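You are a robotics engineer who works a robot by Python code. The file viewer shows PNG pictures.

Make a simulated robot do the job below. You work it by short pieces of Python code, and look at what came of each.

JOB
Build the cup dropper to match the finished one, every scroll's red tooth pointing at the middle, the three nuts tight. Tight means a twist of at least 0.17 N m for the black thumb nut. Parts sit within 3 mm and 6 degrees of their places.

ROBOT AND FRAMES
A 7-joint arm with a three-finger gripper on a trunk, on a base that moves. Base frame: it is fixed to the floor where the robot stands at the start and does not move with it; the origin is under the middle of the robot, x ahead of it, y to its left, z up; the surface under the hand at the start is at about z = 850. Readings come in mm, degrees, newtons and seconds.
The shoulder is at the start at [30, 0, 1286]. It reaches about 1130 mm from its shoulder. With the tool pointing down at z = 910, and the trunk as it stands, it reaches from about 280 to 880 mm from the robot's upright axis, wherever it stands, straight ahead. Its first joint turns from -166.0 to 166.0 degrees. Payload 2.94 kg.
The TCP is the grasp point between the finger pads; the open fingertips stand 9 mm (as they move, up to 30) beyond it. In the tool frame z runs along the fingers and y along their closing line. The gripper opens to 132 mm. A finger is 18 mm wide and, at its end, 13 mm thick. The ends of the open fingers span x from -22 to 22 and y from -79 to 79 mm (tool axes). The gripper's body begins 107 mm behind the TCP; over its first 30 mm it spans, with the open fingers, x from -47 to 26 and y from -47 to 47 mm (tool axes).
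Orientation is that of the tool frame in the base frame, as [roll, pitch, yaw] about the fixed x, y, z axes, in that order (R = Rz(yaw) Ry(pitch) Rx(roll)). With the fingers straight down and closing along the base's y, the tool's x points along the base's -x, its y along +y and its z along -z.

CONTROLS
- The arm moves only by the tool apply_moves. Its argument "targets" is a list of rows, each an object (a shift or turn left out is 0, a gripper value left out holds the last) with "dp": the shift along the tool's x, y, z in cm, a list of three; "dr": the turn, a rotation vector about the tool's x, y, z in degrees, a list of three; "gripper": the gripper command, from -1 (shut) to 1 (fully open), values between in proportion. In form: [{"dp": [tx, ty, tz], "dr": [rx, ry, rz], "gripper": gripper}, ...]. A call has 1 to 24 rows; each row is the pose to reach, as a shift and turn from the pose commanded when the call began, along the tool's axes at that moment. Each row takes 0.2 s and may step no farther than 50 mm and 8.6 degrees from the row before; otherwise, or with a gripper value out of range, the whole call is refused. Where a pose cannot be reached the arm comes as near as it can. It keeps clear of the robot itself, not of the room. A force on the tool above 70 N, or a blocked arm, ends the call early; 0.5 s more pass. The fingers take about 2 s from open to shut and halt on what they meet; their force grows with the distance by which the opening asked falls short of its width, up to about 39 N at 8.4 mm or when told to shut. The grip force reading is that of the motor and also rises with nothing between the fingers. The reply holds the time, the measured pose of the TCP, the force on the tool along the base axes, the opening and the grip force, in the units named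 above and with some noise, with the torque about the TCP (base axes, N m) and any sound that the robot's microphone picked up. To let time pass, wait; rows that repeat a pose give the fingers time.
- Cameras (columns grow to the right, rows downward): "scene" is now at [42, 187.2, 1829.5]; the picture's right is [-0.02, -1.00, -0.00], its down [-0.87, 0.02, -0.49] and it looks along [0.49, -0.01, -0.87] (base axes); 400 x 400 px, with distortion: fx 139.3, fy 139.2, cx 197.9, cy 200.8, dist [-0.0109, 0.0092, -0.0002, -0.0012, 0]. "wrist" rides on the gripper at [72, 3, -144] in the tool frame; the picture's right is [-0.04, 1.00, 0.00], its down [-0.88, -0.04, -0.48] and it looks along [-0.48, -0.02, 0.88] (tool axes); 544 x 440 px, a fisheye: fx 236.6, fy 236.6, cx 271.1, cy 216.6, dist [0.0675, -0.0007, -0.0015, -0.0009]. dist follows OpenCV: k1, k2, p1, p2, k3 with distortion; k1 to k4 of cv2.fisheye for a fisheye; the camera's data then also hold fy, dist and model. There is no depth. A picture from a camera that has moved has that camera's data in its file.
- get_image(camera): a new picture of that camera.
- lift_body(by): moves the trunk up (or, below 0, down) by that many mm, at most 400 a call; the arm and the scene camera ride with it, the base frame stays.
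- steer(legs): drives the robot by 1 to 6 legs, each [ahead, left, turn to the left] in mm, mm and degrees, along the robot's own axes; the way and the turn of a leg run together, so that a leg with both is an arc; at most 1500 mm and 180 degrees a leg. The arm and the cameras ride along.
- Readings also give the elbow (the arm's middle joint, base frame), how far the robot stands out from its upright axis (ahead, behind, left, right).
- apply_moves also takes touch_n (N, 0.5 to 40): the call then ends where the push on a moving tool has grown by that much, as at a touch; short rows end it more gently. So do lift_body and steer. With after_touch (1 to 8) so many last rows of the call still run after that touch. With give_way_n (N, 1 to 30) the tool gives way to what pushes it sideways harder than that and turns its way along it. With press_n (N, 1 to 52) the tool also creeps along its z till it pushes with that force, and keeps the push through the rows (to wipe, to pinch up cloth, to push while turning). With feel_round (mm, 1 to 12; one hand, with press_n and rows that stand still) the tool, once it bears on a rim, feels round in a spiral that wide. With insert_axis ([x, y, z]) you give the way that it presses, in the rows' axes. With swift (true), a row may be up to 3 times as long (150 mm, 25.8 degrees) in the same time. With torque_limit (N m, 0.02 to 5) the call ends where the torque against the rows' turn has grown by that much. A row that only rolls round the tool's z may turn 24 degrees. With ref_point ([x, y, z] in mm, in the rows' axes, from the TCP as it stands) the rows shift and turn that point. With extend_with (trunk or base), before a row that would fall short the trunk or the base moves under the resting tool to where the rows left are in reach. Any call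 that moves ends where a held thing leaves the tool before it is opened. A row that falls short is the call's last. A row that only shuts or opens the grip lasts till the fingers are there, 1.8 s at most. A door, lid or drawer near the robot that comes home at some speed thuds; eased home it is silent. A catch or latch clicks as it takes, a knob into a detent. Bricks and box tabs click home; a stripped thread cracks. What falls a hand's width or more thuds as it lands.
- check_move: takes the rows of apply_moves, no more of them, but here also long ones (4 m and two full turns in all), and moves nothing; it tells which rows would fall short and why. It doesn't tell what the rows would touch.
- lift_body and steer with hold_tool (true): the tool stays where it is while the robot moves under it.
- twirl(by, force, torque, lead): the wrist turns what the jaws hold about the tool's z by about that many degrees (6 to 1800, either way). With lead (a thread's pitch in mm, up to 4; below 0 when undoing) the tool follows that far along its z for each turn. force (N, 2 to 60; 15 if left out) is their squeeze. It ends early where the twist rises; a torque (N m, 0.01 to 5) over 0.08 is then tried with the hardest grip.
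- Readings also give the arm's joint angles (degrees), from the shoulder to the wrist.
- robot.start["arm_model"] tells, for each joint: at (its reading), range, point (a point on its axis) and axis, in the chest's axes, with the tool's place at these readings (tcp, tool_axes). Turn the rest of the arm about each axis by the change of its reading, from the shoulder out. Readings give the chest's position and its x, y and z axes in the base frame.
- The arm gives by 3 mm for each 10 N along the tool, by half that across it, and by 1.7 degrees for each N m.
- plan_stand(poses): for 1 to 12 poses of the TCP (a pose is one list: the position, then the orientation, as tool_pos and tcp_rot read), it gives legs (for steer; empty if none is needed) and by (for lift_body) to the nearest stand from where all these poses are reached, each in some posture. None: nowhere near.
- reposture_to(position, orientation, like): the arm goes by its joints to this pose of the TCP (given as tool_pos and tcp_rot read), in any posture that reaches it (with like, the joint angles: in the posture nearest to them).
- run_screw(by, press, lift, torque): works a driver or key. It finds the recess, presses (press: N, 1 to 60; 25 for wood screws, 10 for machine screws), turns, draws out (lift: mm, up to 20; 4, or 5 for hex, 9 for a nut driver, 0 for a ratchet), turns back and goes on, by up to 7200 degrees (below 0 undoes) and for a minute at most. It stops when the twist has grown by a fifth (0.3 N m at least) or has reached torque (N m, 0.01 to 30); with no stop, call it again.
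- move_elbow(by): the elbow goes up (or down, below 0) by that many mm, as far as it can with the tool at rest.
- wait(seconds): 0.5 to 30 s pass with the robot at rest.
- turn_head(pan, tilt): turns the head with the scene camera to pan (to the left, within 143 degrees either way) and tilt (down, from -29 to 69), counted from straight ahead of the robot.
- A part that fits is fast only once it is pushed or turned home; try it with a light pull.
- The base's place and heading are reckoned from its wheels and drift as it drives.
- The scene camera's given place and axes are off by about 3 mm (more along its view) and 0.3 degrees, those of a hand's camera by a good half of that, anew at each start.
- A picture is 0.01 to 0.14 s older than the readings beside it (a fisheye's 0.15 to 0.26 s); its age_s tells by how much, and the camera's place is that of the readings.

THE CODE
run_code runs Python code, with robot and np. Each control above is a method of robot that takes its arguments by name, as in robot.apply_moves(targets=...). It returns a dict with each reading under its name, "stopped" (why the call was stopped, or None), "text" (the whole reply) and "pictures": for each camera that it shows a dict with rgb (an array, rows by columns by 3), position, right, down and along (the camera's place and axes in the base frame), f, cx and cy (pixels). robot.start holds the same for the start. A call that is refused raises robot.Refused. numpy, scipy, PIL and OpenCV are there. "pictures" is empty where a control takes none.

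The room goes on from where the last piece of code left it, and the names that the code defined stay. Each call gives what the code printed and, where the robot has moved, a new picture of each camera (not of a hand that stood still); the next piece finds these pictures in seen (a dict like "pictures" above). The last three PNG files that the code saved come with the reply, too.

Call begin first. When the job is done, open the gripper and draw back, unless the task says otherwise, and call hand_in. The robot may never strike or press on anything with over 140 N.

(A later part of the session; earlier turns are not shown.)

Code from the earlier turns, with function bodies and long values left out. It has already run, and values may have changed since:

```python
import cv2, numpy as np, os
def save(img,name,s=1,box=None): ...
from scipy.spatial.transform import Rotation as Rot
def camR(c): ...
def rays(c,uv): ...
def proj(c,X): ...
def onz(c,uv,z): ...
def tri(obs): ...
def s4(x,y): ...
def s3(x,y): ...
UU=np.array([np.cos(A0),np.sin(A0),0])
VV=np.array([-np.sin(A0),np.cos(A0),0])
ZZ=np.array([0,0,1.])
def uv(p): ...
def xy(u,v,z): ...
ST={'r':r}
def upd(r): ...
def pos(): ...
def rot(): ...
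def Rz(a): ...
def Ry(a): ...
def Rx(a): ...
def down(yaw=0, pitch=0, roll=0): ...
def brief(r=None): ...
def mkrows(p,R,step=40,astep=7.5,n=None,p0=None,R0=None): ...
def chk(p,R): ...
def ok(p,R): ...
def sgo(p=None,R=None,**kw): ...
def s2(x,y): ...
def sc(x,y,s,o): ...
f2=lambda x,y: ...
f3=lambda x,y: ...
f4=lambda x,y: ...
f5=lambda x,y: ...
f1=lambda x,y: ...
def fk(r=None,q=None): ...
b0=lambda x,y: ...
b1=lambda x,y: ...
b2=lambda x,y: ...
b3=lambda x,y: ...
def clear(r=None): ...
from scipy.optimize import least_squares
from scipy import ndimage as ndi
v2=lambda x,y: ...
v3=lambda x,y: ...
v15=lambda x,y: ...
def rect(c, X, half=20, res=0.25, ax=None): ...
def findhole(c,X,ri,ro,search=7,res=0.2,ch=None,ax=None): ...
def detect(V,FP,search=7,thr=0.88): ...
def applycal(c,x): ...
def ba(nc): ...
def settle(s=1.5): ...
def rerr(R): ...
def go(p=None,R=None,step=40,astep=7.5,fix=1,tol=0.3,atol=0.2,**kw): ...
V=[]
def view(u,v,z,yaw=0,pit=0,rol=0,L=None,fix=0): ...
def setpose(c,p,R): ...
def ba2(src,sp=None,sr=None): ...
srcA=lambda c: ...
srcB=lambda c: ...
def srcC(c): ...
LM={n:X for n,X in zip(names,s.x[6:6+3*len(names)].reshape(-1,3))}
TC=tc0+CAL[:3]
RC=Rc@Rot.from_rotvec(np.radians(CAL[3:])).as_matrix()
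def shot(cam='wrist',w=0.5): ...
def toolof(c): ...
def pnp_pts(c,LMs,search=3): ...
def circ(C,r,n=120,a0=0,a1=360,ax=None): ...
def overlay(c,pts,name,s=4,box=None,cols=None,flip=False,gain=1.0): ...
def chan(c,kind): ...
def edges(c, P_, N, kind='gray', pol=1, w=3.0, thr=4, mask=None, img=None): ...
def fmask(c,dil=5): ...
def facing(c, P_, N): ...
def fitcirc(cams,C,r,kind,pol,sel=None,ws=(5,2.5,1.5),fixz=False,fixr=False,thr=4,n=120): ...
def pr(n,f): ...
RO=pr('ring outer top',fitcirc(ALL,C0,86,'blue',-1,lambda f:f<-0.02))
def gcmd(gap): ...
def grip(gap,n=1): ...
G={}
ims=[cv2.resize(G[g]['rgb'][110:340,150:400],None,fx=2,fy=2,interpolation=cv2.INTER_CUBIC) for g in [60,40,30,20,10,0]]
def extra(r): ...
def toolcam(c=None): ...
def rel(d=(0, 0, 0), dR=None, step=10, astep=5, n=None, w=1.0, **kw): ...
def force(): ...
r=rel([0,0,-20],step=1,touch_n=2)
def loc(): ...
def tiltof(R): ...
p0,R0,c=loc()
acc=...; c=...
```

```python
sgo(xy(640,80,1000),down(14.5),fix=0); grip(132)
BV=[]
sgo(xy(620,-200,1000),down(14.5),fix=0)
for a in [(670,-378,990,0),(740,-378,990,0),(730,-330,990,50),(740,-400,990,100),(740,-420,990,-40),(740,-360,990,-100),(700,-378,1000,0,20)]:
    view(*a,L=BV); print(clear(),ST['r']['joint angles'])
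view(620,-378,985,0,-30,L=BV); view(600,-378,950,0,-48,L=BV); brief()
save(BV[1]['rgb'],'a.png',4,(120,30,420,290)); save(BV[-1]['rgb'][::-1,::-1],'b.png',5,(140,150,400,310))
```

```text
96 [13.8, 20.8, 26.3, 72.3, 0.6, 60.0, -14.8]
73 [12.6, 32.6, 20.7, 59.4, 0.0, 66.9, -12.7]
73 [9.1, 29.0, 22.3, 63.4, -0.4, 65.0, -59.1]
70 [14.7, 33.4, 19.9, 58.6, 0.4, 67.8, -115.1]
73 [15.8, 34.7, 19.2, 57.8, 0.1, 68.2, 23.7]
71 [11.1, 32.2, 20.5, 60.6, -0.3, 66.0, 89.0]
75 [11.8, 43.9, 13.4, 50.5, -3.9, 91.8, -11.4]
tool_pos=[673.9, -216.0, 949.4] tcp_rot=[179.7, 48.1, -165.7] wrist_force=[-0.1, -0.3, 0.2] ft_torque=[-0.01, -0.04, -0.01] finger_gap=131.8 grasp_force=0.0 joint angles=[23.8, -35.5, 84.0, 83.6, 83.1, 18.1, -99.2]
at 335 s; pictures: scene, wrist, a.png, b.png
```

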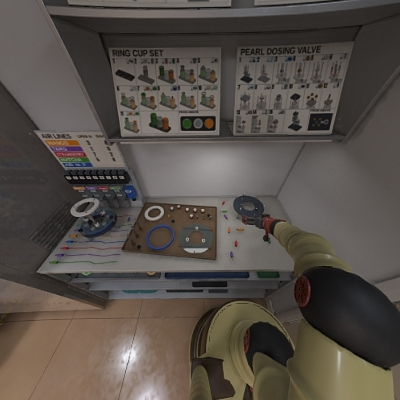

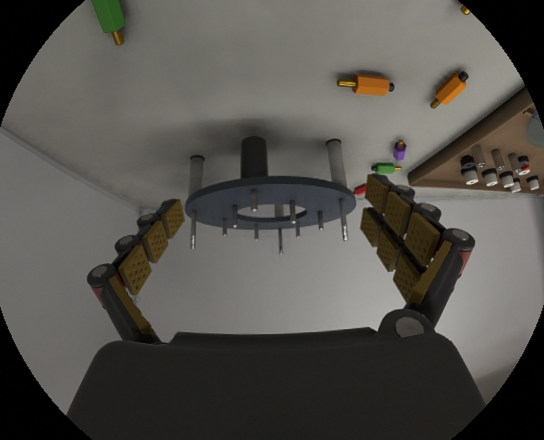

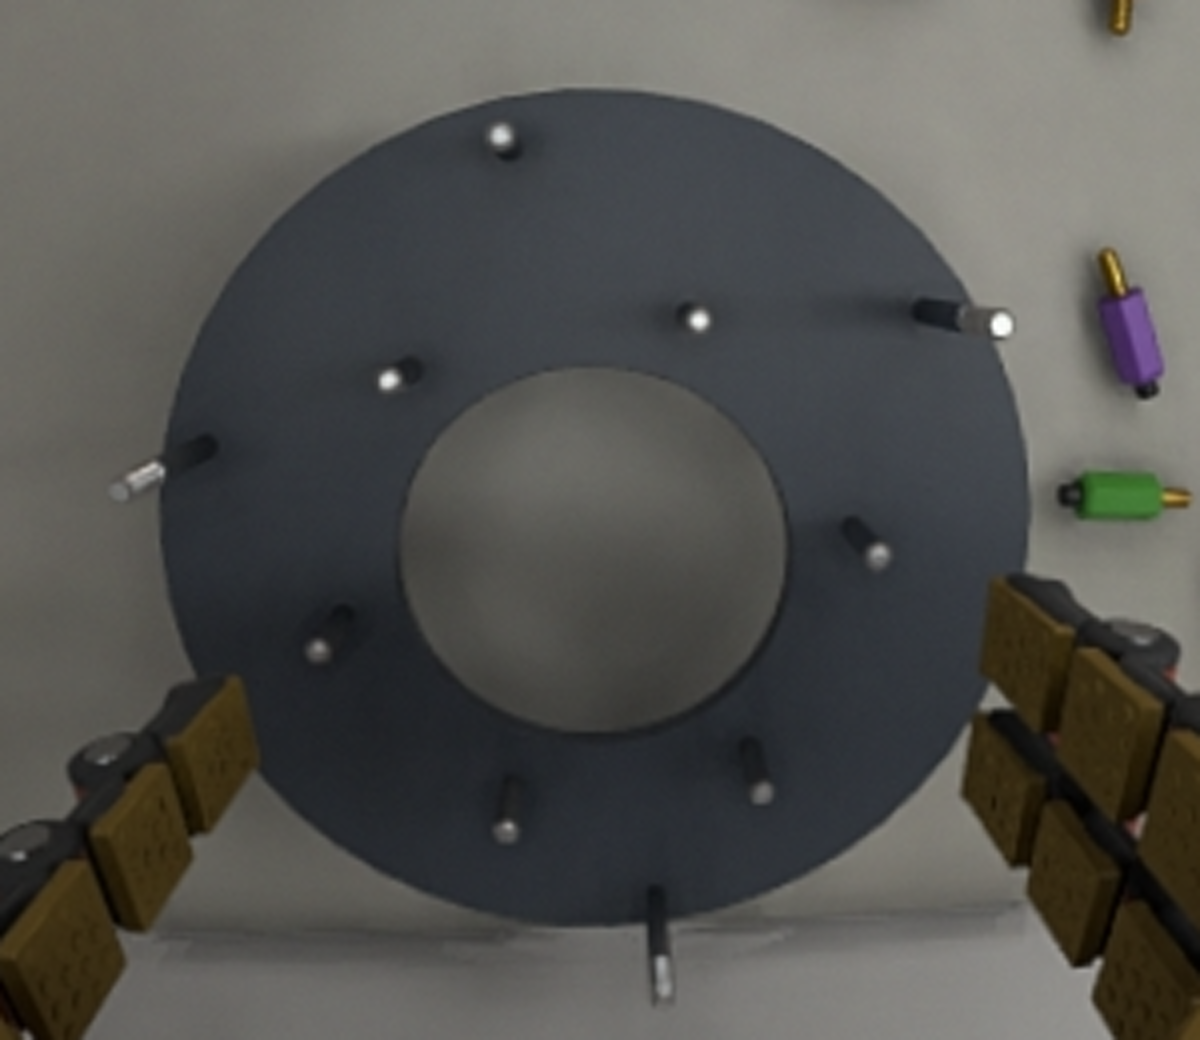

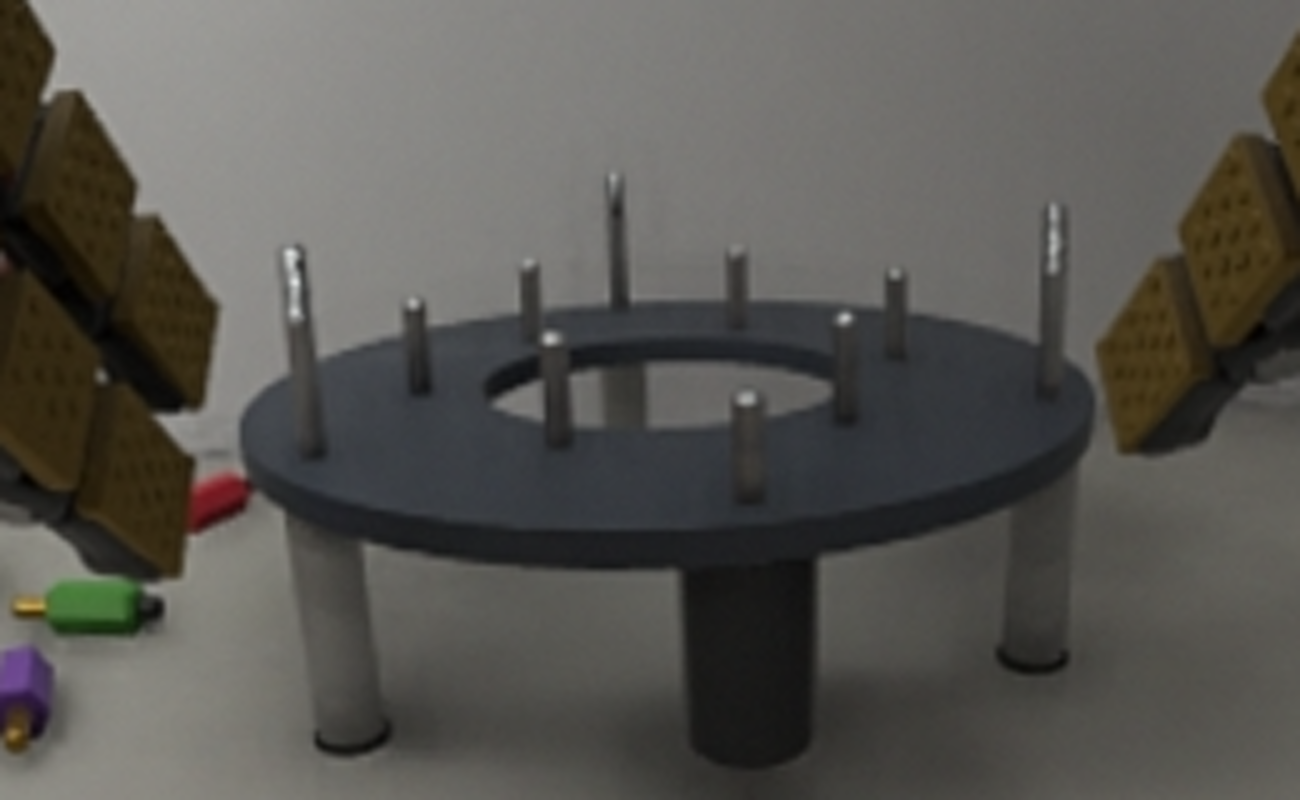

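```python
sgo(xy(600,-378,1000),down(14.5,-20),fix=0); sgo(xy(580,-300,1010),down(14.5),fix=0)
def perturb(c,y): return setpose(c,c['position']+y[:3],Rot.from_rotvec(np.radians(y[3:6])).as_matrix()@camR(c))
BM=dict(C=xy(738,-379,918),ro=106.,ri=50.,th=8.)
def plate_obs(c,M,w,mask=None,inner=True):
    m=fmask(c,8) if mask is None else mask; im=chan(c,'R'); out=[]
    for which,r,sg in [(0,M['ro'],1),(1,M['ri'],-1)][:2 if inner else 1]:
        P_,N=circ(M['C'],r,160 if which==0 else 90); f=facing(c,P_,N*sg); bot=f>0
        P_=P_-np.outer(bot,ZZ)*M['th']
        i,q,nn=edges(c,P_,N*sg,None,1,w,5,m,im)
        out.append((np.full(len(i),which),N[i],bot[i],q,nn))
    return [np.concatenate(a) for a in zip(*out)]
def plate_res(c,M,o):
    wh,N,bot,q,nn=o
    P_=M['C']+np.where(wh==0,M['ro'],M['ri'])[:,None]*N-np.outer(bot,ZZ)*M['th']
    return ((proj(c,P_)-q)*nn).sum(1)
PW=np.r_[[1/0.5]*3,[1/0.06]*3]
ys=np.zeros((len(BV),6))
for w in (7,4,2,1.5):
    O=[plate_obs(perturb(c,y),BM,w) for c,y in zip(BV,ys)]
    def res(x):
        M_=dict(C=x[:3],ro=x[3],ri=x[4],th=x[5]); Y=x[6:].reshape(-1,6)
        return np.concatenate([plate_res(perturb(c,y),M_,o) for c,y,o in zip(BV,Y,O)]+[(Y*PW*0.2).ravel()])
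    s=least_squares(res,np.r_[BM['C'],BM['ro'],BM['ri'],BM['th'],ys.ravel()],loss='cauchy' if w<5 else 'soft_l1',f_scale=0.3)
    x=s.x; BM=dict(C=x[:3].copy(),ro=x[3],ri=x[4],th=x[5]); ys=x[6:].reshape(-1,6)
    print(uv(BM['C']),x[3:6],np.median(np.abs(s.fun)),len(s.fun))
print(ys)
BVC=[perturb(c,y) for c,y in zip(BV,ys)]
def pol(r,a,z=0): return BM['C']+r*(np.cos(np.radians(a))*UU+np.sin(np.radians(a))*VV)+z*ZZ
o1=lambda x,y:(BVC[1],sc(x,y,4,(120,30)))
def o8(x,y):
    a,b=sc(x,y,5,(140,150)); return (BVC[8],(543-a,439-b))
for n,o in dict(mot=[o1(500,136),o8(748,398)],p1=[o1(698,319),o8(552,338)],p2=[o1(877,554),o8(413,302)],p3=[o1(762,791),o8(528,264)],p4=[o1(505,829),o8(737,250)],p5=[o1(318,650),o8(896,273)],p6=[o1(388,380),o8(845,317)],sL=[o1(1000,324),o8(291,247)],sR=[o1(119,490),o8(1055,206)],sB=[o1(663,994),o8(614,176)]).items():
    X,e=tri(o); d=uv(X-BM['C']); print(n,round(np.hypot(*d[:2]),2),round(np.degrees(np.arctan2(d[1],d[0])),2),round(d[2],2),e)
```

```text
[ 737.46 -382.39  917.12] [106.63  46.87   7.22] 0.09798591412235502 2057
[ 737.35 -382.32  917.02] [106.68  46.92   7.08] 0.08864627011828262 2057
[ 737.36 -382.33  917.  ] [106.69  46.92   7.08] 0.0887970903308971 2046
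[ 737.35 -382.33  916.99] [106.69  46.92   7.08] 0.08802833063501174 2037
[[ 0.4  -0.04  1.2   0.    0.01 -0.  ]
 [ 0.35 -0.03  0.36  0.02 -0.14 -0.  ]
 [ 0.02 -0.63 -0.07  0.02 -0.07 -0.01]
 [ 0.07 -0.04 -0.91  0.04  0.03 -0.  ]
 [-0.13  0.32 -0.53  0.02 -0.29  0.  ]
 [-0.62  0.48  0.63 -0.07 -0.16 -0.01]
 [-0.08 -0.09 -0.49  0.03 -0.23 -0.  ]
 [-0.05 -0.59  0.04  0.06 -0.09 -0.02]
 [-0.08  0.41  0.1   0.05  0.02  0.03]]
mot 95.87 -172.67 19.41 [0.01, 0.01]
p1 62.55 157.59 23.65 [0.13, 0.1]
p2 61.9 98.43 23.86 [0.11, 0.08]
p3 61.47 37.93 23.43 [0.2, 0.13]
p4 60.99 -23.11 23.79 [0.29, 0.19]
p5 61.89 -83.01 23.18 [0.22, 0.15]
p6 62.19 -142.91 23.74 [0.15, 0.11]
sL 96.16 127.74 45.2 [0.15, 0.1]
sR 96.04 -112.8 44.89 [0.06, 0.04]
sB 92.93 7.68 44.63 [0.45, 0.27]
at 341 s; pictures: scene, wrist
```

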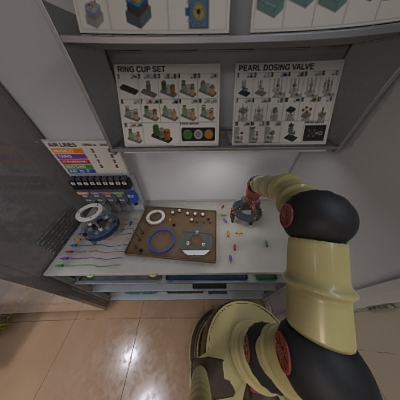

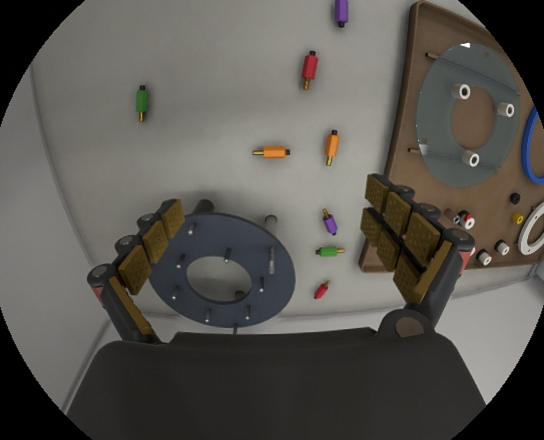

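```python
TH0=7.5
PIN={'mot':(95.6,TH0+180,19.5)}
for i,a in enumerate([150,90,30,-30,-90,-150]): PIN['p%d'%(i+1)]=(62,TH0+a,23.5)
for n,a in [('sL',120),('sR',-120),('sB',0)]: PIN[n]=(95.6,TH0+a,45)
def cross(im,res,r):
    im=im.copy(); h=im.shape[0]//2
    for a in np.radians(np.arange(0,360,30)): cv2.circle(im,(int((h+r/res*np.cos(a))*16),int((h+r/res*np.sin(a))*16)),10,(255,0,0),-1,cv2.LINE_AA,4)
    return im
rowsI=[]
for c in BVC[:8]:
    rowsI.append(np.hstack([cross(np.clip(rect(c,pol(r,a,z-0.5),6.5,0.1)*1.5,0,255).astype(np.uint8),0.1,3.0) for r,a,z in PIN.values()]))
save(np.vstack(rowsI),'a.png')
```

```text
at 341 s; pictures: a.png
```

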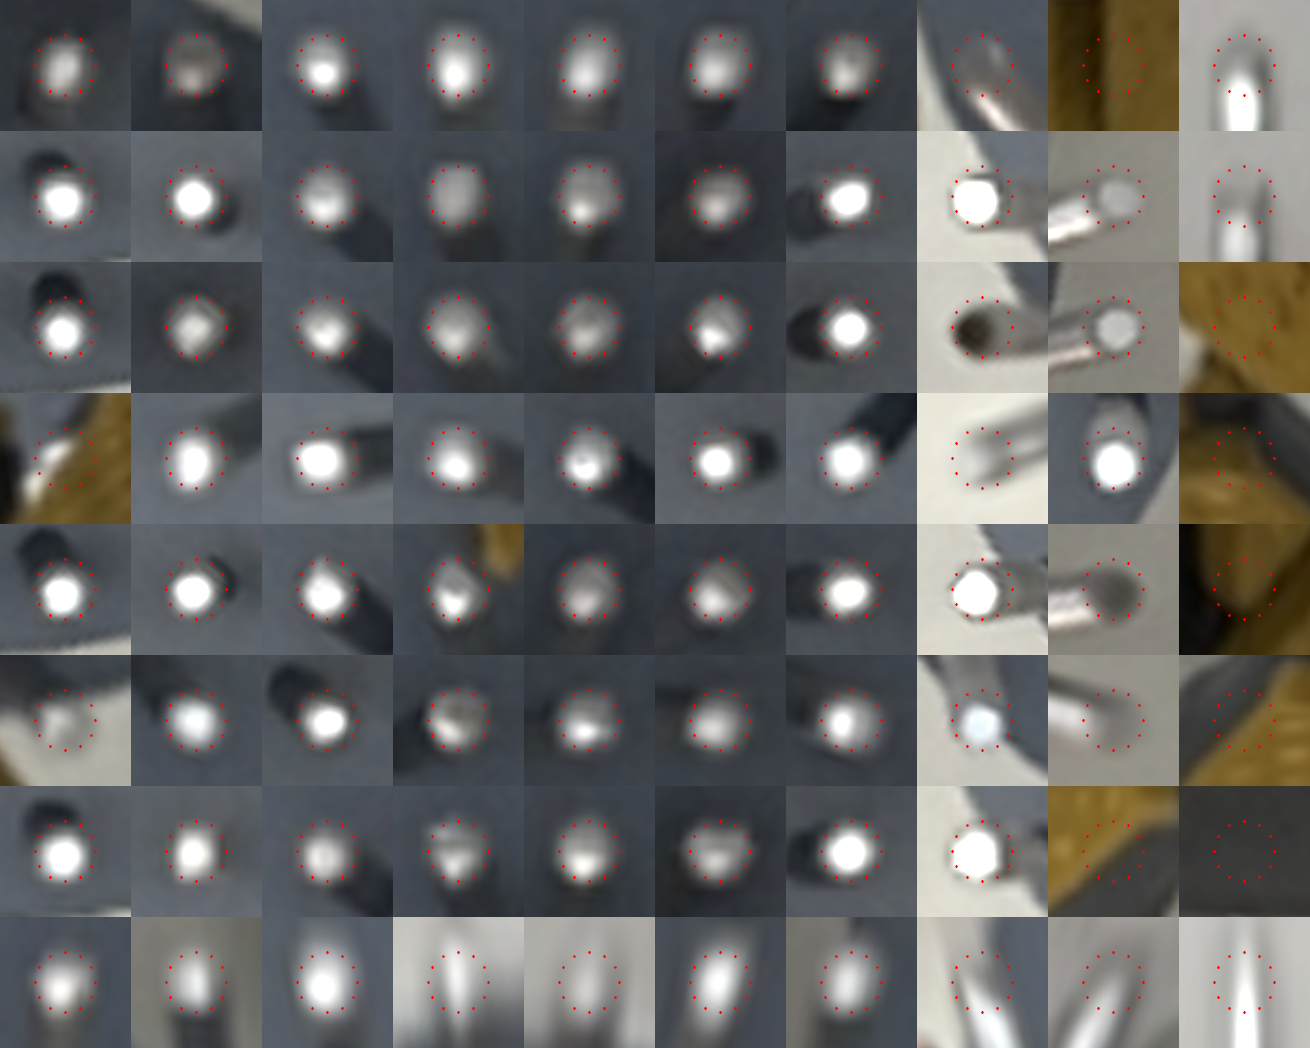

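```python
PIN['mot']=(96,TH0+180,19.5)
for n,a in [('sL',120),('sR',-120),('sB',0)]: PIN[n]=(96,TH0+a,45.3)
PW2=np.r_[[1/0.6]*3,1/0.12,1/0.12,1/0.06]
def pnp_base(c,mask=None,inner=True,ws=(5,2.5,1.5)):
    y=np.zeros(6)
    for w in ws:
        o=plate_obs(perturb(c,y),BM,w,mask,inner)
        s=least_squares(lambda y:np.r_[plate_res(perturb(c,y),BM,o),y*PW2*0.25],y,loss='cauchy',f_scale=0.3); y=s.x
    d=perturb(c,y); d['fit']=(len(o[0]),y.round(2),np.median(np.abs(s.fun[:-6])).round(2)); return d
def locT(): return pnp_pts(shot(),LM)
def locB(): return pnp_base(shot())
def rotvec(Ra,Rb): return Rot.from_matrix(Rb@Ra.T).as_rotvec(degrees=True)
def servo(X,Rt,locf,off=(0,0,0),tol=0.3,ztol=0.8,atol=0.2,n=5,verbose=True):
    # bring the tool-frame point off to X with tool orientation Rt
    off=np.asarray(off,float)
    for it in range(n+1):
        c=locf(); p,R=toolof(c); e=X-(p+R@off); dr=rotvec(R,Rt)
        if verbose: print('   servo',uv(e),dr,c.get('fit'))
        if (np.hypot(*e[:2])<tol and abs(e[2])<ztol and np.linalg.norm(dr)<atol) or it==n: break
        if np.linalg.norm(e)>12: raise RuntimeError('servo error too large')
        if np.linalg.norm(dr)<atol*0.7: dr=np.zeros(3)
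        R2=Rot.from_rotvec(np.radians(dr)).as_matrix()@R
        d=(X-R2@off)-p
        if np.linalg.norm(d)<1.5: d=d*0.7
        rel(d,dr,step=5,w=0.6)
    ST['c']=c; return c
def D(yaw): return down(14.5+yaw)
def travel(p,R,zt=1000):
    q=pos()
    if q[2]<zt-5: sgo([q[0],q[1],zt],rot(),fix=0)
    sgo([p[0],p[1],max(zt,p[2])],R,fix=0)
    if p[2]<zt-1: sgo(p,R,fix=0,step=25)
TIP=30.0
grip(32)
X=LM['yel'].copy()
travel(X+[0,0,TIP+12],D(0))
c=servo(X+[0,0,TIP+12],D(0),locT,tol=0.6)
rel([0,0,-22],step=3,touch_n=4)
c=servo(X+[0,0,TIP-10],D(0),locT,tol=0.4)
overlay(c,[circ(X,9,24)[0]],'a.png',6,(210,130,340,250))
```

```text
servo [ 1.7   0.01 -0.17] [ 0.09 -0.09  0.33] (10, array([ 0.3 , -0.09,  0.09, -0.03,  0.03, -0.05]), np.float64(0.09))
   servo [ 0.54  0.71 -0.28] [-0.03  0.39 -0.23] (10, array([ 0.06,  0.56,  0.21, -0.01,  0.01, -0.04]), np.float64(0.03))
   servo [0.87 0.38 0.14] [-0.32 -0.29  0.28] (10, array([-0.25,  0.57, -0.08, -0.01,  0.01, -0.02]), np.float64(0.06))
   servo [0.48 0.18 0.35] [ 0.27 -0.2  -0.2 ] (10, array([ 0.62, -0.09,  0.37, -0.04,  0.02, -0.06]), np.float64(0.08))
   servo [ 0.3  -0.04  0.45] [ 0.23  0.24 -0.2 ] (10, array([ 0.92,  0.12,  0.22, -0.04, -0.01, -0.03]), np.float64(0.06))
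   servo [0.64 0.49 0.75] [-0.19  0.08  0.29] (10, array([ 0.23,  0.45,  0.2 ,  0.01,  0.05, -0.07]), np.float64(0.07))
   servo [0.05 0.44 0.78] [-0.23  0.09  0.26] (9, array([-0.63,  0.02,  0.29, -0.02,  0.04,  0.06]), np.float64(0.04))
   servo [-0.29 -0.69  0.82] [-0.23  0.02  0.29] (9, array([-0.34,  0.61, -0.52,  0.  ,  0.09, -0.03]), np.float64(0.07))
   servo [0.21 0.17 0.38] [-0.13  0.02 -0.19] (9, array([ 0.42,  0.8 ,  0.64,  0.01,  0.04, -0.05]), np.float64(0.05))
   servo [0.82 0.31 0.35] [ 0.42  0.08 -0.2 ] (9, array([ 0.28,  0.07,  0.1 , -0.04,  0.01, -0.02]), np.float64(0.05))
   servo [-0.19  0.22 -0.6 ] [-0.17 -0.19  0.28] (9, array([ 0.54,  0.38, -0.11, -0.01,  0.01,  0.  ]), np.float64(0.06))
   servo [ 0.31 -0.01 -0.18] [-0.11 -0.2  -0.25] (9, array([ 0.67, -0.22,  0.16,  0.01,  0.02, -0.02]), np.float64(0.06))
at 372 s; pictures: scene, wrist, a.png
```

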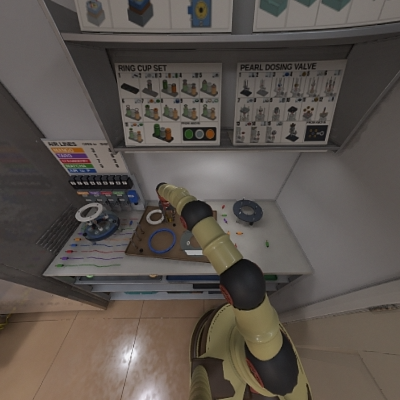

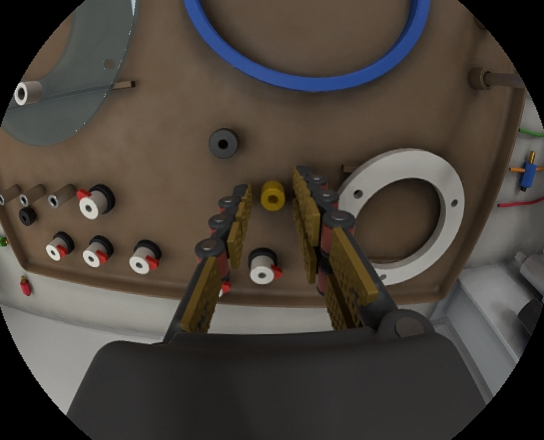

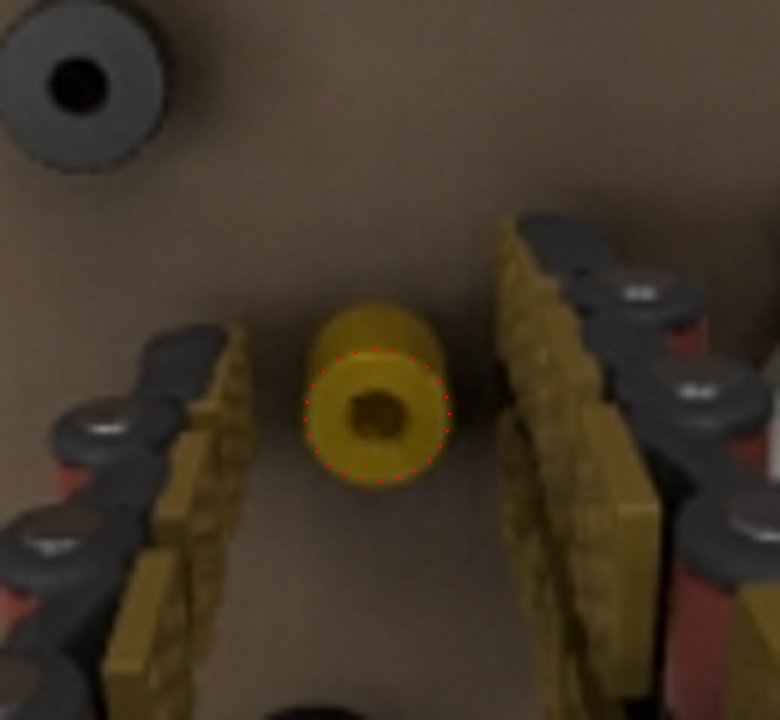

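```python
def servo(X,Rt,locf,off=(0,0,0),tol=0.3,ztol=1.0,atol=0.5,n=6,verbose=True):
    off=np.asarray(off,float)
    for it in range(n+1):
        c=locf(); p,R=toolof(c); e=X-(p+R@off); dr=rotvec(R,Rt)
        if verbose: print('   servo',uv(e),dr,c['fit'][0] if 'fit' in c else None,c['fit'][2] if 'fit' in c else None)
        if (np.hypot(*e[:2])<tol and abs(e[2])<ztol and np.abs(dr).max()<atol) or it==n: break
        if np.linalg.norm(e)>12: raise RuntimeError('servo error too large')
        dr=np.where(np.abs(dr)>0.33,dr-0.2*np.sign(dr),0)
        R2=Rot.from_rotvec(np.radians(dr)).as_matrix()@R
        d=(X-R2@off)-p
        if np.linalg.norm(d)<1.5: d=d*0.7
        rel(d,dr,step=5,w=0.6)
    ST['c']=c; return c
EX,EY,EZ=np.eye(3)
def intool(c): return setpose(c,TC,RC)
def heldhole(c,off,ri,ro,ch=None,search=3):
    Y,s=findhole(intool(c),np.asarray(off,float),ri,ro,search,ch=ch,ax=(EY,-EX)); return Y,s
print(grip(14)); c=locT(); p,R=toolof(c); print(c['fit'],force())
off=R.T@(X-p); print('expected',off)
off,s_=heldhole(c,off,3.3,7,0); print(off,s_)
rel([0,0,25],step=5); c2=shot(); print(heldhole(c2,off,3.3,7,0),force(),ST['r']['finger_gap'])
overlay(intool(c2),[circ(off,9,24,ax=(EX,EY))[0],circ(off+17*EZ,9,24,ax=(EX,EY))[0]],'a.png',8,(230,150,320,240))
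```

```text
(16.7, 7.9)
(8, array([ 0.81,  0.46, -0.37,  0.02,  0.02,  0.  ]), np.float64(0.05)) [ 0.06  0.1  -0.28]
expected [ 0.2  -0.12 19.83]
[-0.07  0.46 19.83] 0.6322600245475769
(array([-0.12,  0.56, 19.83]), 0.7491707801818848) [0.07 0.08 0.22] 16.7
at 377 s; pictures: scene, wrist, a.png
```

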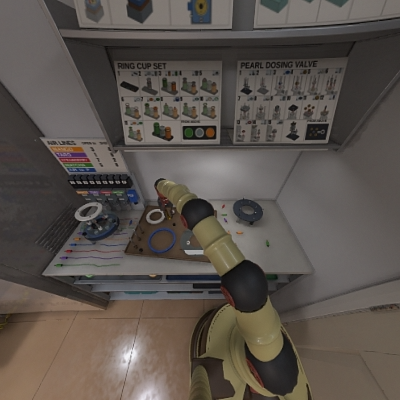

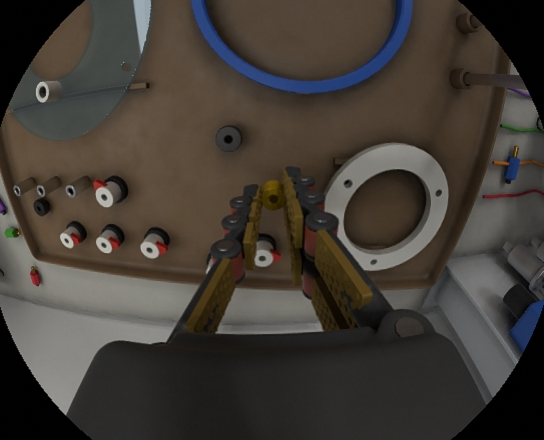

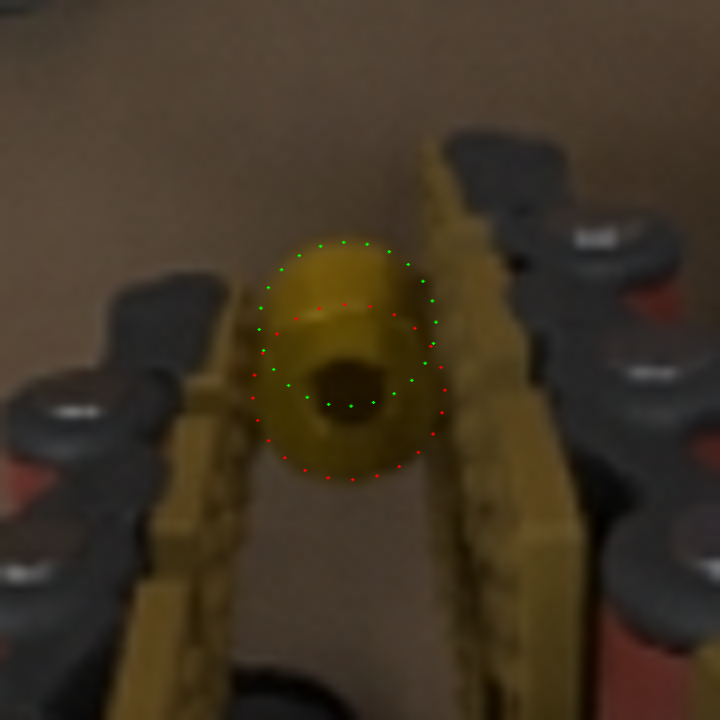

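```python
def handmask(gap,extra_=None):
    m=np.zeros((440,544),np.uint8); a=(gap-20)*0.72; b=(gap-20)*0.9
    poly=np.array([(232-a,178),(262,178),(270,160),(318+a,160),(350+b,215),(400+b*.5,300),(445,325),(445,440),(140,440),(150-b*.5,335),(200-b,240),(215-a,200)]).astype(np.int32)
    cv2.fillPoly(m,[poly],1)
    if extra_ is not None: m|=extra_.astype(np.uint8)
    return m>0
def locB(): 
    c=shot(); g=ST['r']['finger_gap']
    return pnp_base(c,handmask(g) if g<60 else None)
print(grip(12)); off,s_=heldhole(shot(),off,3.3,7,0); print(off,s_)
offb=off+17.2*EZ
T=pol(*PIN['mot'])
travel(T+[0,0,37+15],D(0),zt=1020); print(clear())
c=servo(T+[0,0,15],D(0),locB,offb,tol=1.0)
rel([0,0,-11.5],step=3)
c=servo(T+[0,0,3],D(0),locB,offb,tol=0.3)
o=plate_obs(c,BM,1.5,handmask(17))
overlay(c,[o[3],[pol(*v) for v in PIN.values()]],'a.png',3,(100,100,440,350))
```

```text
(16.7, 18.5)
[-0.13  0.64 19.83] 0.7603594660758972
105
   servo [-0.37 -1.09  0.97] [-0.13 -0.22  0.27] 67 0.09
   servo [-0.54  0.29 -0.59] [-0.17 -0.3   0.33] 69 0.09
   servo [-0.4   0.92 -0.59] [-0.16 -0.26  0.32] 65 0.08
   servo [ 0.48  0.28 -0.91] [-0.14 -0.2   0.34] 65 0.1
   servo [-0.29  0.01  0.86] [-0.16 -0.22  0.32] 65 0.08
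at 397 s; pictures: scene, wrist, a.png
```

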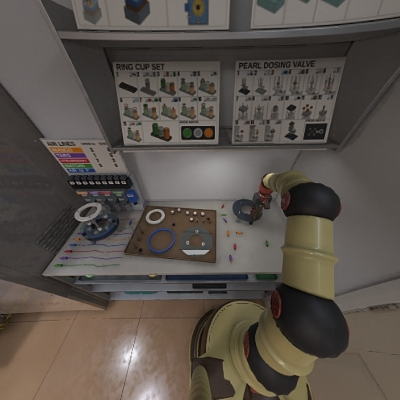

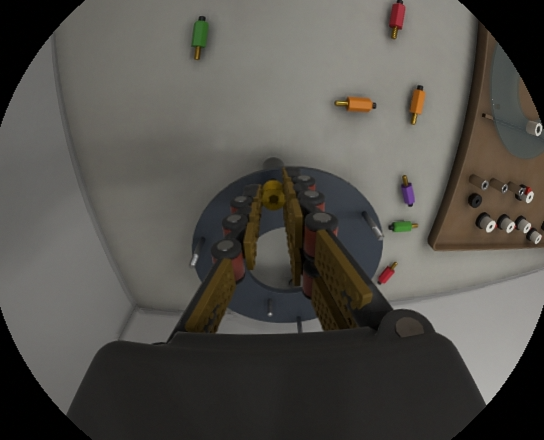

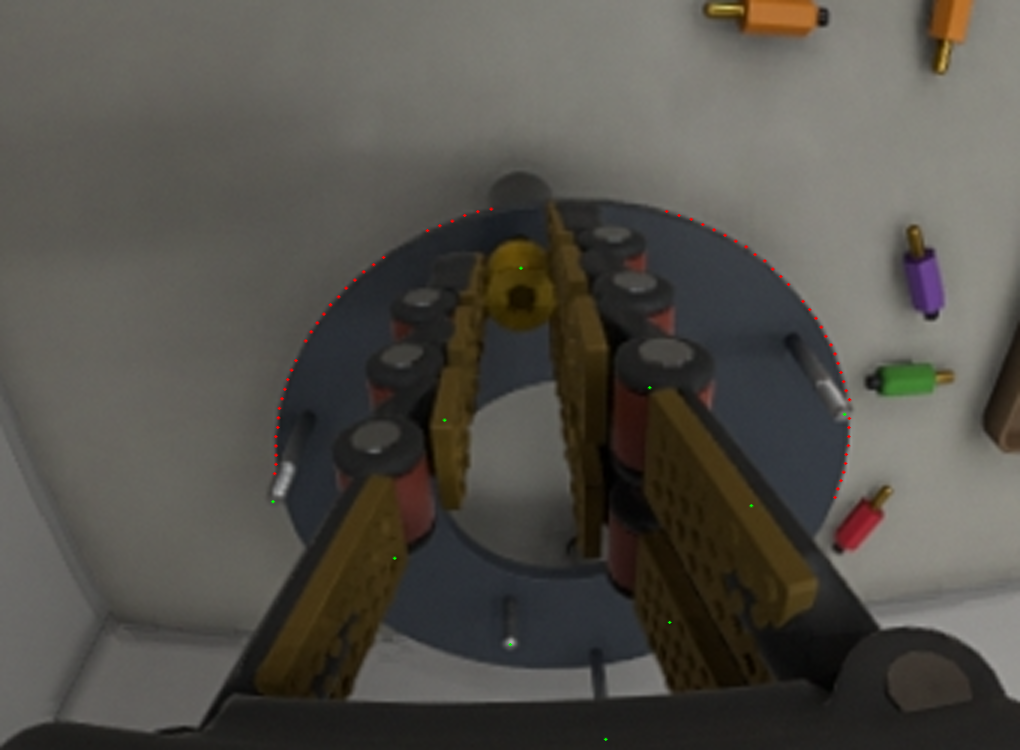

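```python
_hm=handmask
def handmask(gap,extra_=None):
    m=_hm(gap).astype(np.uint8); a=(gap-17)*0.72; b=(gap-17)*0.95
    cv2.fillPoly(m,[np.array([(264-a,218),(279+a,218),(285+b,295),(305+b,300),(312+b,328),(226-b,328),(246-b,280),(260-b,275)]).astype(np.int32)],0)
    if extra_ is not None: m|=extra_.astype(np.uint8)
    return m>0
def where(offb,T,locf=None):
    c=(locf or locB)(); p,R=toolof(c); e=uv(p+R@offb-T); ST['c']=c
    print('   part-target',e,'F',uv(force()),'Tq',ST['r']['ft_torque'],'gap',ST['r']['finger_gap'],c.get('fit',[None])[0]); return e
def lower(d,touch=4,step=1.0):
    n=int(np.ceil(d/step))
    while n>0:
        k=min(n,24); r=rel([0,0,-step*k],n=k,touch_n=touch,w=0); n-=k
        if r['stopped']: break
    settle(0.8); return r['stopped']
T0=pol(96,TH0+180,0)
lower(24); e=where(offb,T0)
```

```text
> stopped in row 24: the force on the tool changed by as much as was asked; the commanded pose now lies on the row's line, as far along as the tool got
   part-target [ 0.97  0.33 -0.59] F [-3.52 -0.88  0.16] Tq [-0.04, 0.06, 0.0] gap 16.7 94
at 403 s; pictures: scene, wrist
```

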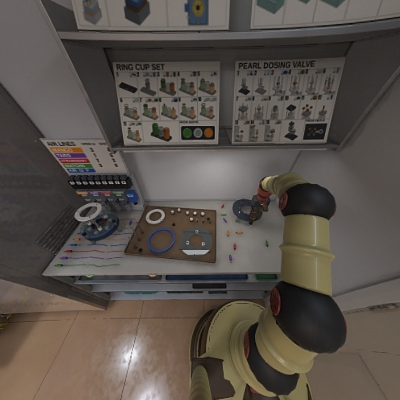

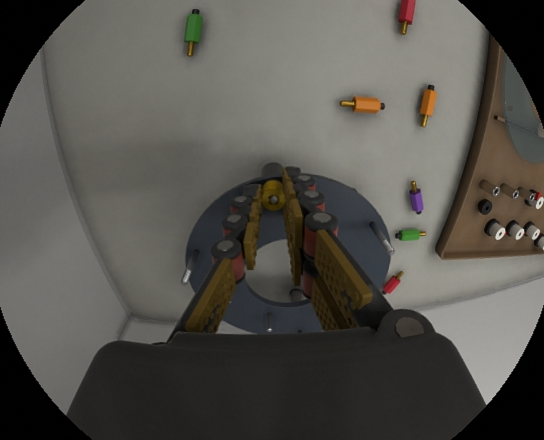

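```python
rel(xy(-0.7,-0.2,0)); print(force())
print(grip(30)); rel([0,0,50],step=8); c=locB()
rel([0,0,30]); grip(90); c=locB()
overlay(c,[circ(T0+17.2*ZZ,9,24)[0]],'a.png',8,(220,170,330,260))
```

```text
[-1.51  0.48 -0.42]
(29.9, 0.0)
at 414 s; pictures: scene, wrist, a.png
```

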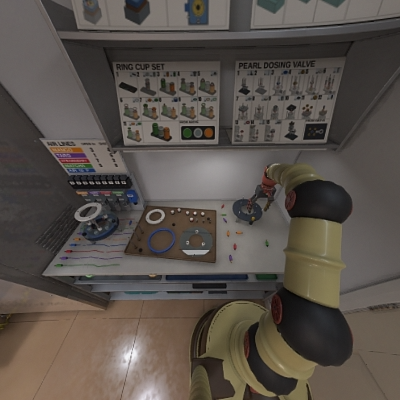

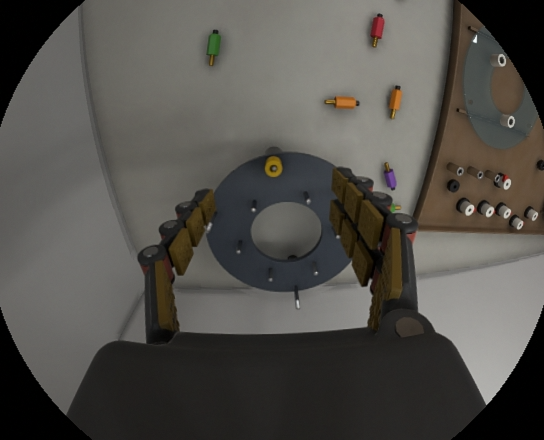

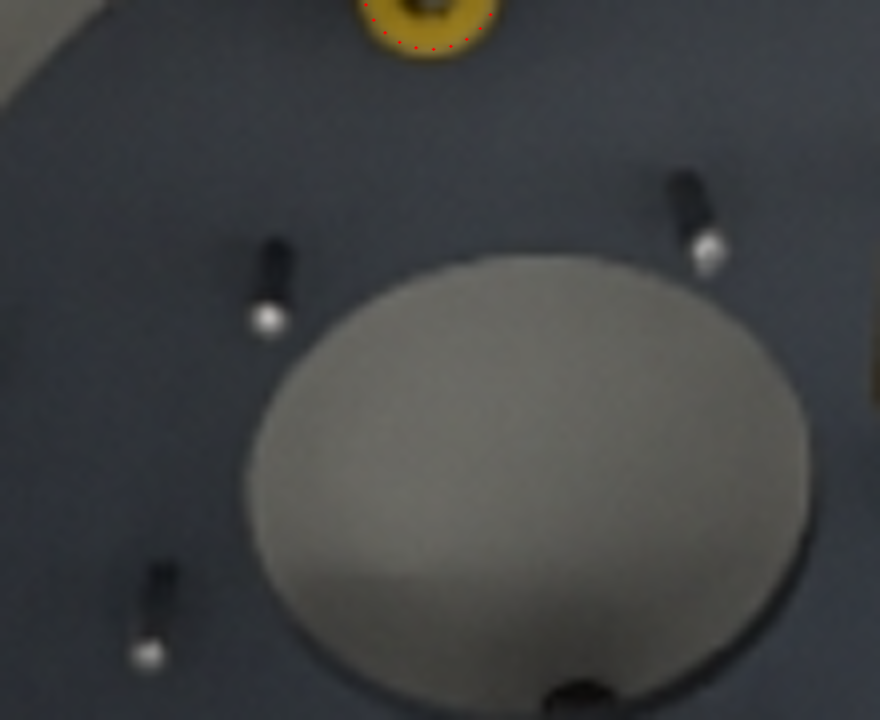

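```python
del LM['yel']
def ang(a): return np.cos(np.radians(a))*UU+np.sin(np.radians(a))*VV
RCn=RO[0].copy(); RCn[2]=866.6
grip(28)
Gp=RCn+79.9*ang(-52.5)
travel(Gp+[0,0,TIP+12],D(37.5),zt=1010)
c=servo(Gp+[0,0,TIP+12],D(37.5),locT,tol=0.8)
lower(22,step=2)
c=servo(Gp+[0,0,TIP-10],D(37.5),locT,tol=0.5)
overlay(c,[circ(RCn,86,90)[0],circ(RCn,77,90)[0]],'a.png',3,(180,60,520,330))
```

```text
servo [ 1.44  1.57 -1.92] [-0.25  0.13  0.21] 10 0.08
   servo [-0.69  0.62 -0.35] [-0.28  0.06  0.23] 10 0.06
   servo [-0.03  0.63 -0.17] [-0.26  0.09  0.23] 10 0.05
   servo [0.79 0.1  0.45] [-0.24  0.07  0.23] 8 0.07
   servo [ 0.67  1.25 -0.6 ] [-0.3   0.07  0.22] 8 0.05
   servo [-0.82 -0.09 -0.6 ] [-0.27  0.07  0.22] 8 0.06
   servo [ 0.05 -0.17  0.25] [-0.28  0.04  0.25] 8 0.07
at 437 s; pictures: scene, wrist, a.png
```

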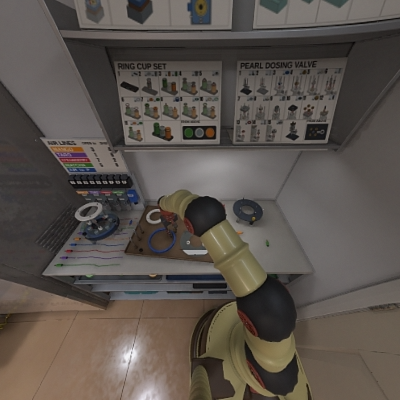

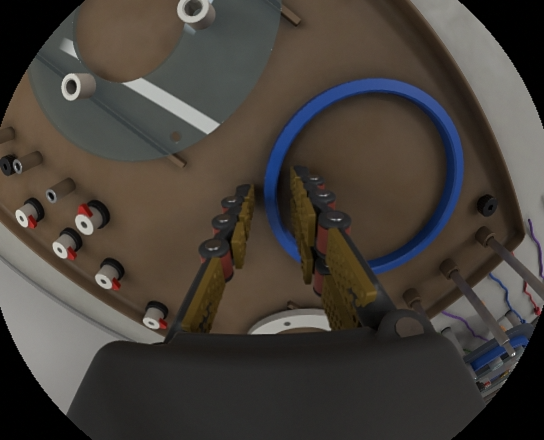

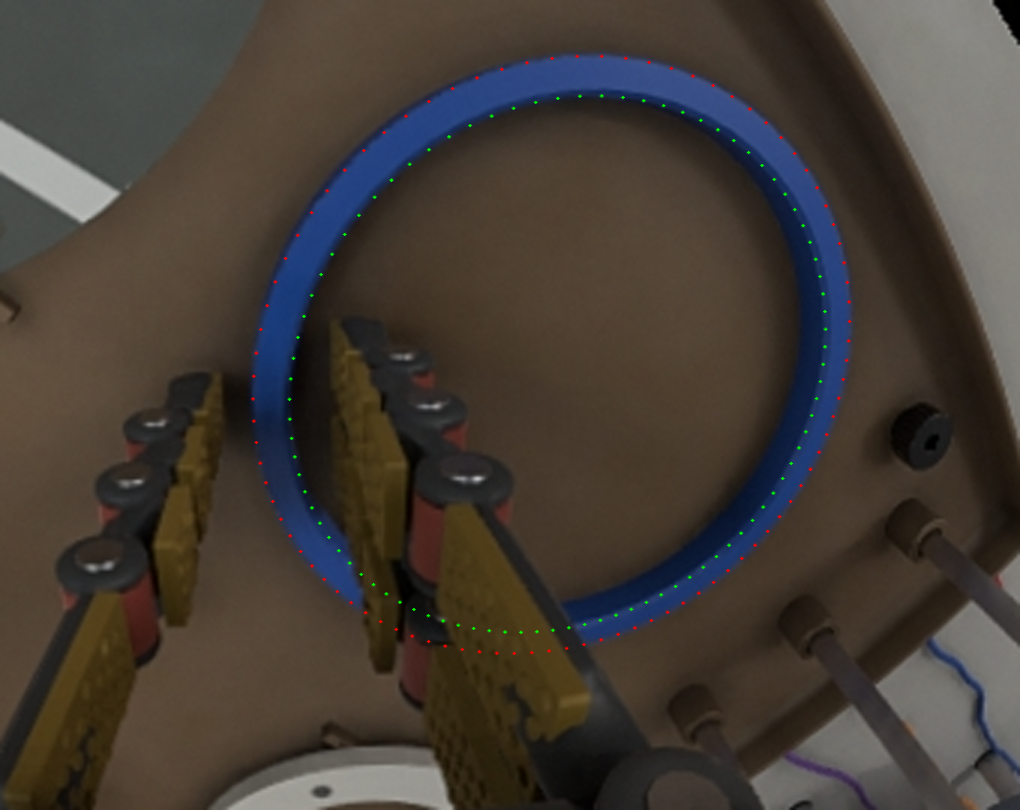

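```python
def annulus_fit(c,C,spec,kind,pol_,mask,tilt=(0,0),ws=(5,2.5,1.5),thr=4,prior=None,show=None):
    # spec: list of (radius, outward sign, dz when wall hidden, dz when wall faces camera)
    im=chan(c,kind); x=np.r_[C,tilt].astype(float); x0=x.copy()
    def pts(x,Lc): return x[:3]+Lc@Rot.from_rotvec(np.radians(x[3]*UU+x[4]*VV)).as_matrix().T
    for w in ws:
        Ls=[];Q=[];NN=[]
        for r,sg,dz0,dz1 in spec:
            Lc,N=circ([0,0,0],r,int(2*r)); f=facing(c,pts(x,Lc),N*sg)
            keep=np.ones(len(f),bool) if dz1 is not None else f<0
            Lc[:,2]=np.where(f>0,dz1 or 0,dz0)
            i,q,nn=edges(c,pts(x,Lc),N*sg,None,pol_,w,thr,mask,im); k=keep[i]
            Ls.append(Lc[i][k]);Q.append(q[k]);NN.append(nn[k])
        Lc,q,nn=map(np.concatenate,(Ls,Q,NN))
        pw=np.zeros(5) if prior is None else 0.25/np.asarray(prior,float)
        s=least_squares(lambda x:np.r_[((proj(c,pts(x,Lc))-q)*nn).sum(1),(x-x0)*pw],x,loss='cauchy',f_scale=0.3); x=s.x
    if show: overlay(c,[q],show,2.5,(0,0,544,345))
    return x[:3],x[3:],len(q),np.median(np.abs(s.fun[:-5])).round(2)
RSPEC=[(86.0,1,0,-13.5),(77.1,-1,-1.5,-12.7)]
f=annulus_fit(c,RCn,RSPEC,'blue',-1,handmask(28)); print('resting',uv(f[0]-RCn),f[1:])
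print(grip(0)); c=locT(); p,R=toolof(c); print(force())
f=annulus_fit(c,RCn,RSPEC,'blue',-1,handmask(14)); print('gripped',uv(f[0]-RCn),f[1:]); roff=R.T@(f[0]-p); print(roff)
rel([0,0,30],step=4); c=locT(); p,R=toolof(c); print(force(),ST['r']['ft_torque'],ST['r']['finger_gap'])
f=annulus_fit(c,p+R@roff,RSPEC,'blue',-1,handmask(14),show='a.png'); print('lifted',f[1:],R.T@(f[0]-p),tiltof(R))
```

```text
resting [-0.21  0.11  0.69] (array([-0.32, -0.05]), 221, np.float64(0.1))
(11.6, 39.3)
[-0.53  0.66  0.11]
gripped [0.92 0.43 0.79] (array([-0.36, -0.01]), 219, np.float64(0.1))
[-0.52 79.44 19.02]
[-0.17  0.06 -1.  ] [-0.04, -0.06, 0.0] 11.6
lifted (array([-0.35, -0.09]), 220, np.float64(0.09)) [-0.48 79.43 19.12] (array([0.16, 0.12]), np.float64(37.273956664293465))
at 443 s; pictures: scene, wrist, a.png
```

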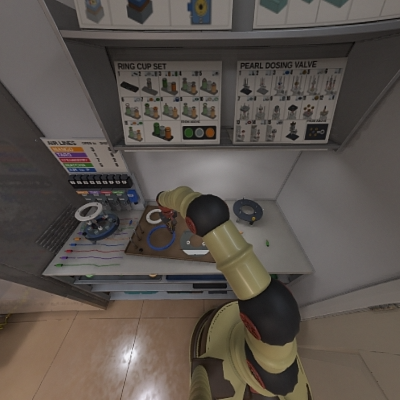

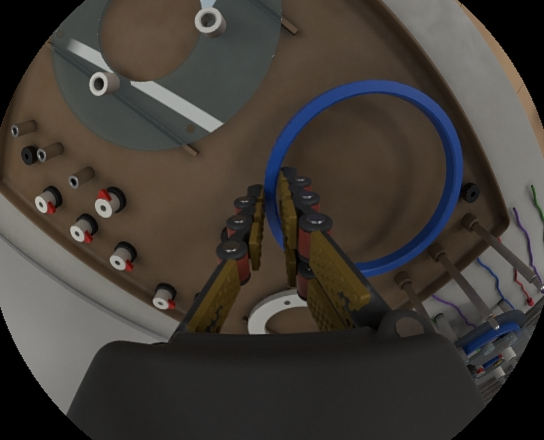

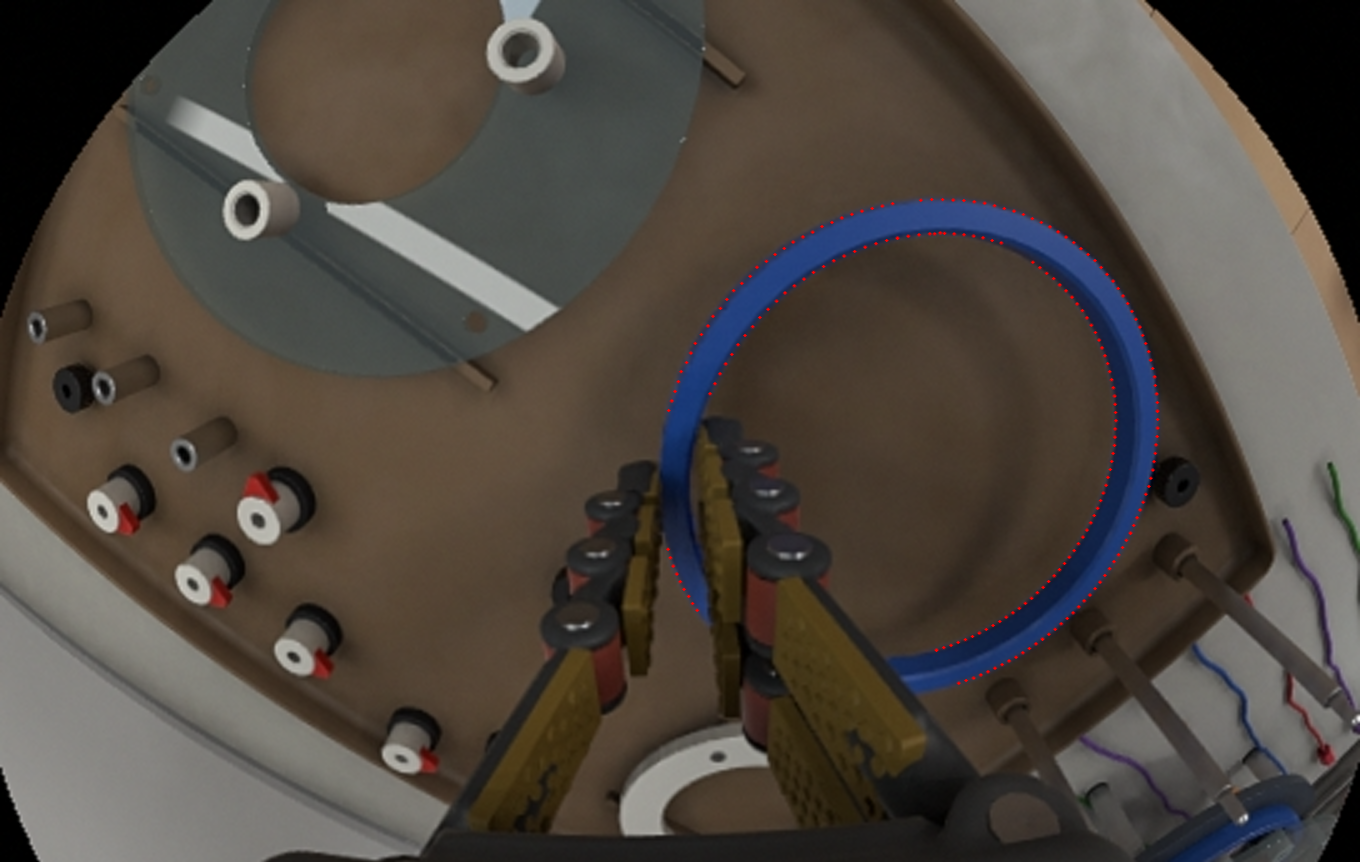

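```python
roffb=np.array([-0.6,79.2,19.8+13.5])
def bluemask(c,d=5): 
    im=c['rgb'].astype(np.float32); return ndi.binary_dilation(ndi.binary_opening((im[...,2]-im[...,0])>32),iterations=d)
def locB2():
    c=shot(); return pnp_base(c,handmask(ST['r']['finger_gap'],bluemask(c)))
T=BM['C']+52*ZZ; Rt=D(37.5)
travel(T-Rt@roffb+[0,0,10],Rt,zt=1020); print(clear())
c=servo(T+10*ZZ,Rt,locB2,roffb,tol=1.0)
lower(40,step=2)
c=servo(BM['C']+21*ZZ,Rt,locB2,roffb,tol=0.35)
o=plate_obs(c,BM,1.5,handmask(12,bluemask(c)))
p,R=toolof(c);f=annulus_fit(c,p+R@roff,RSPEC,'blue',-1,handmask(14)); print(f[1:],R.T@(f[0]-p))
overlay(c,[o[3]],'a.png',3.5,(200,50,520,340))
```

```text
55
   servo [1.98 0.72 0.13] [-0.56 -0.12  0.25] 155 0.1
   servo [1.01 1.1  1.07] [-0.03  0.09  0.24] 152 0.09
   servo [ 0.31  0.18 -0.62] [-0.03  0.03  0.24] 155 0.11
   servo [ 0.67  1.21 -2.9 ] [0.11 0.08 0.26] 122 0.09
   servo [0.14 0.23 0.32] [0.11 0.08 0.23] 121 0.07
(array([-0.96, -0.13]), 222, np.float64(0.16)) [-0.56 79.52 19.35]
at 464 s; pictures: scene, wrist, a.png
```

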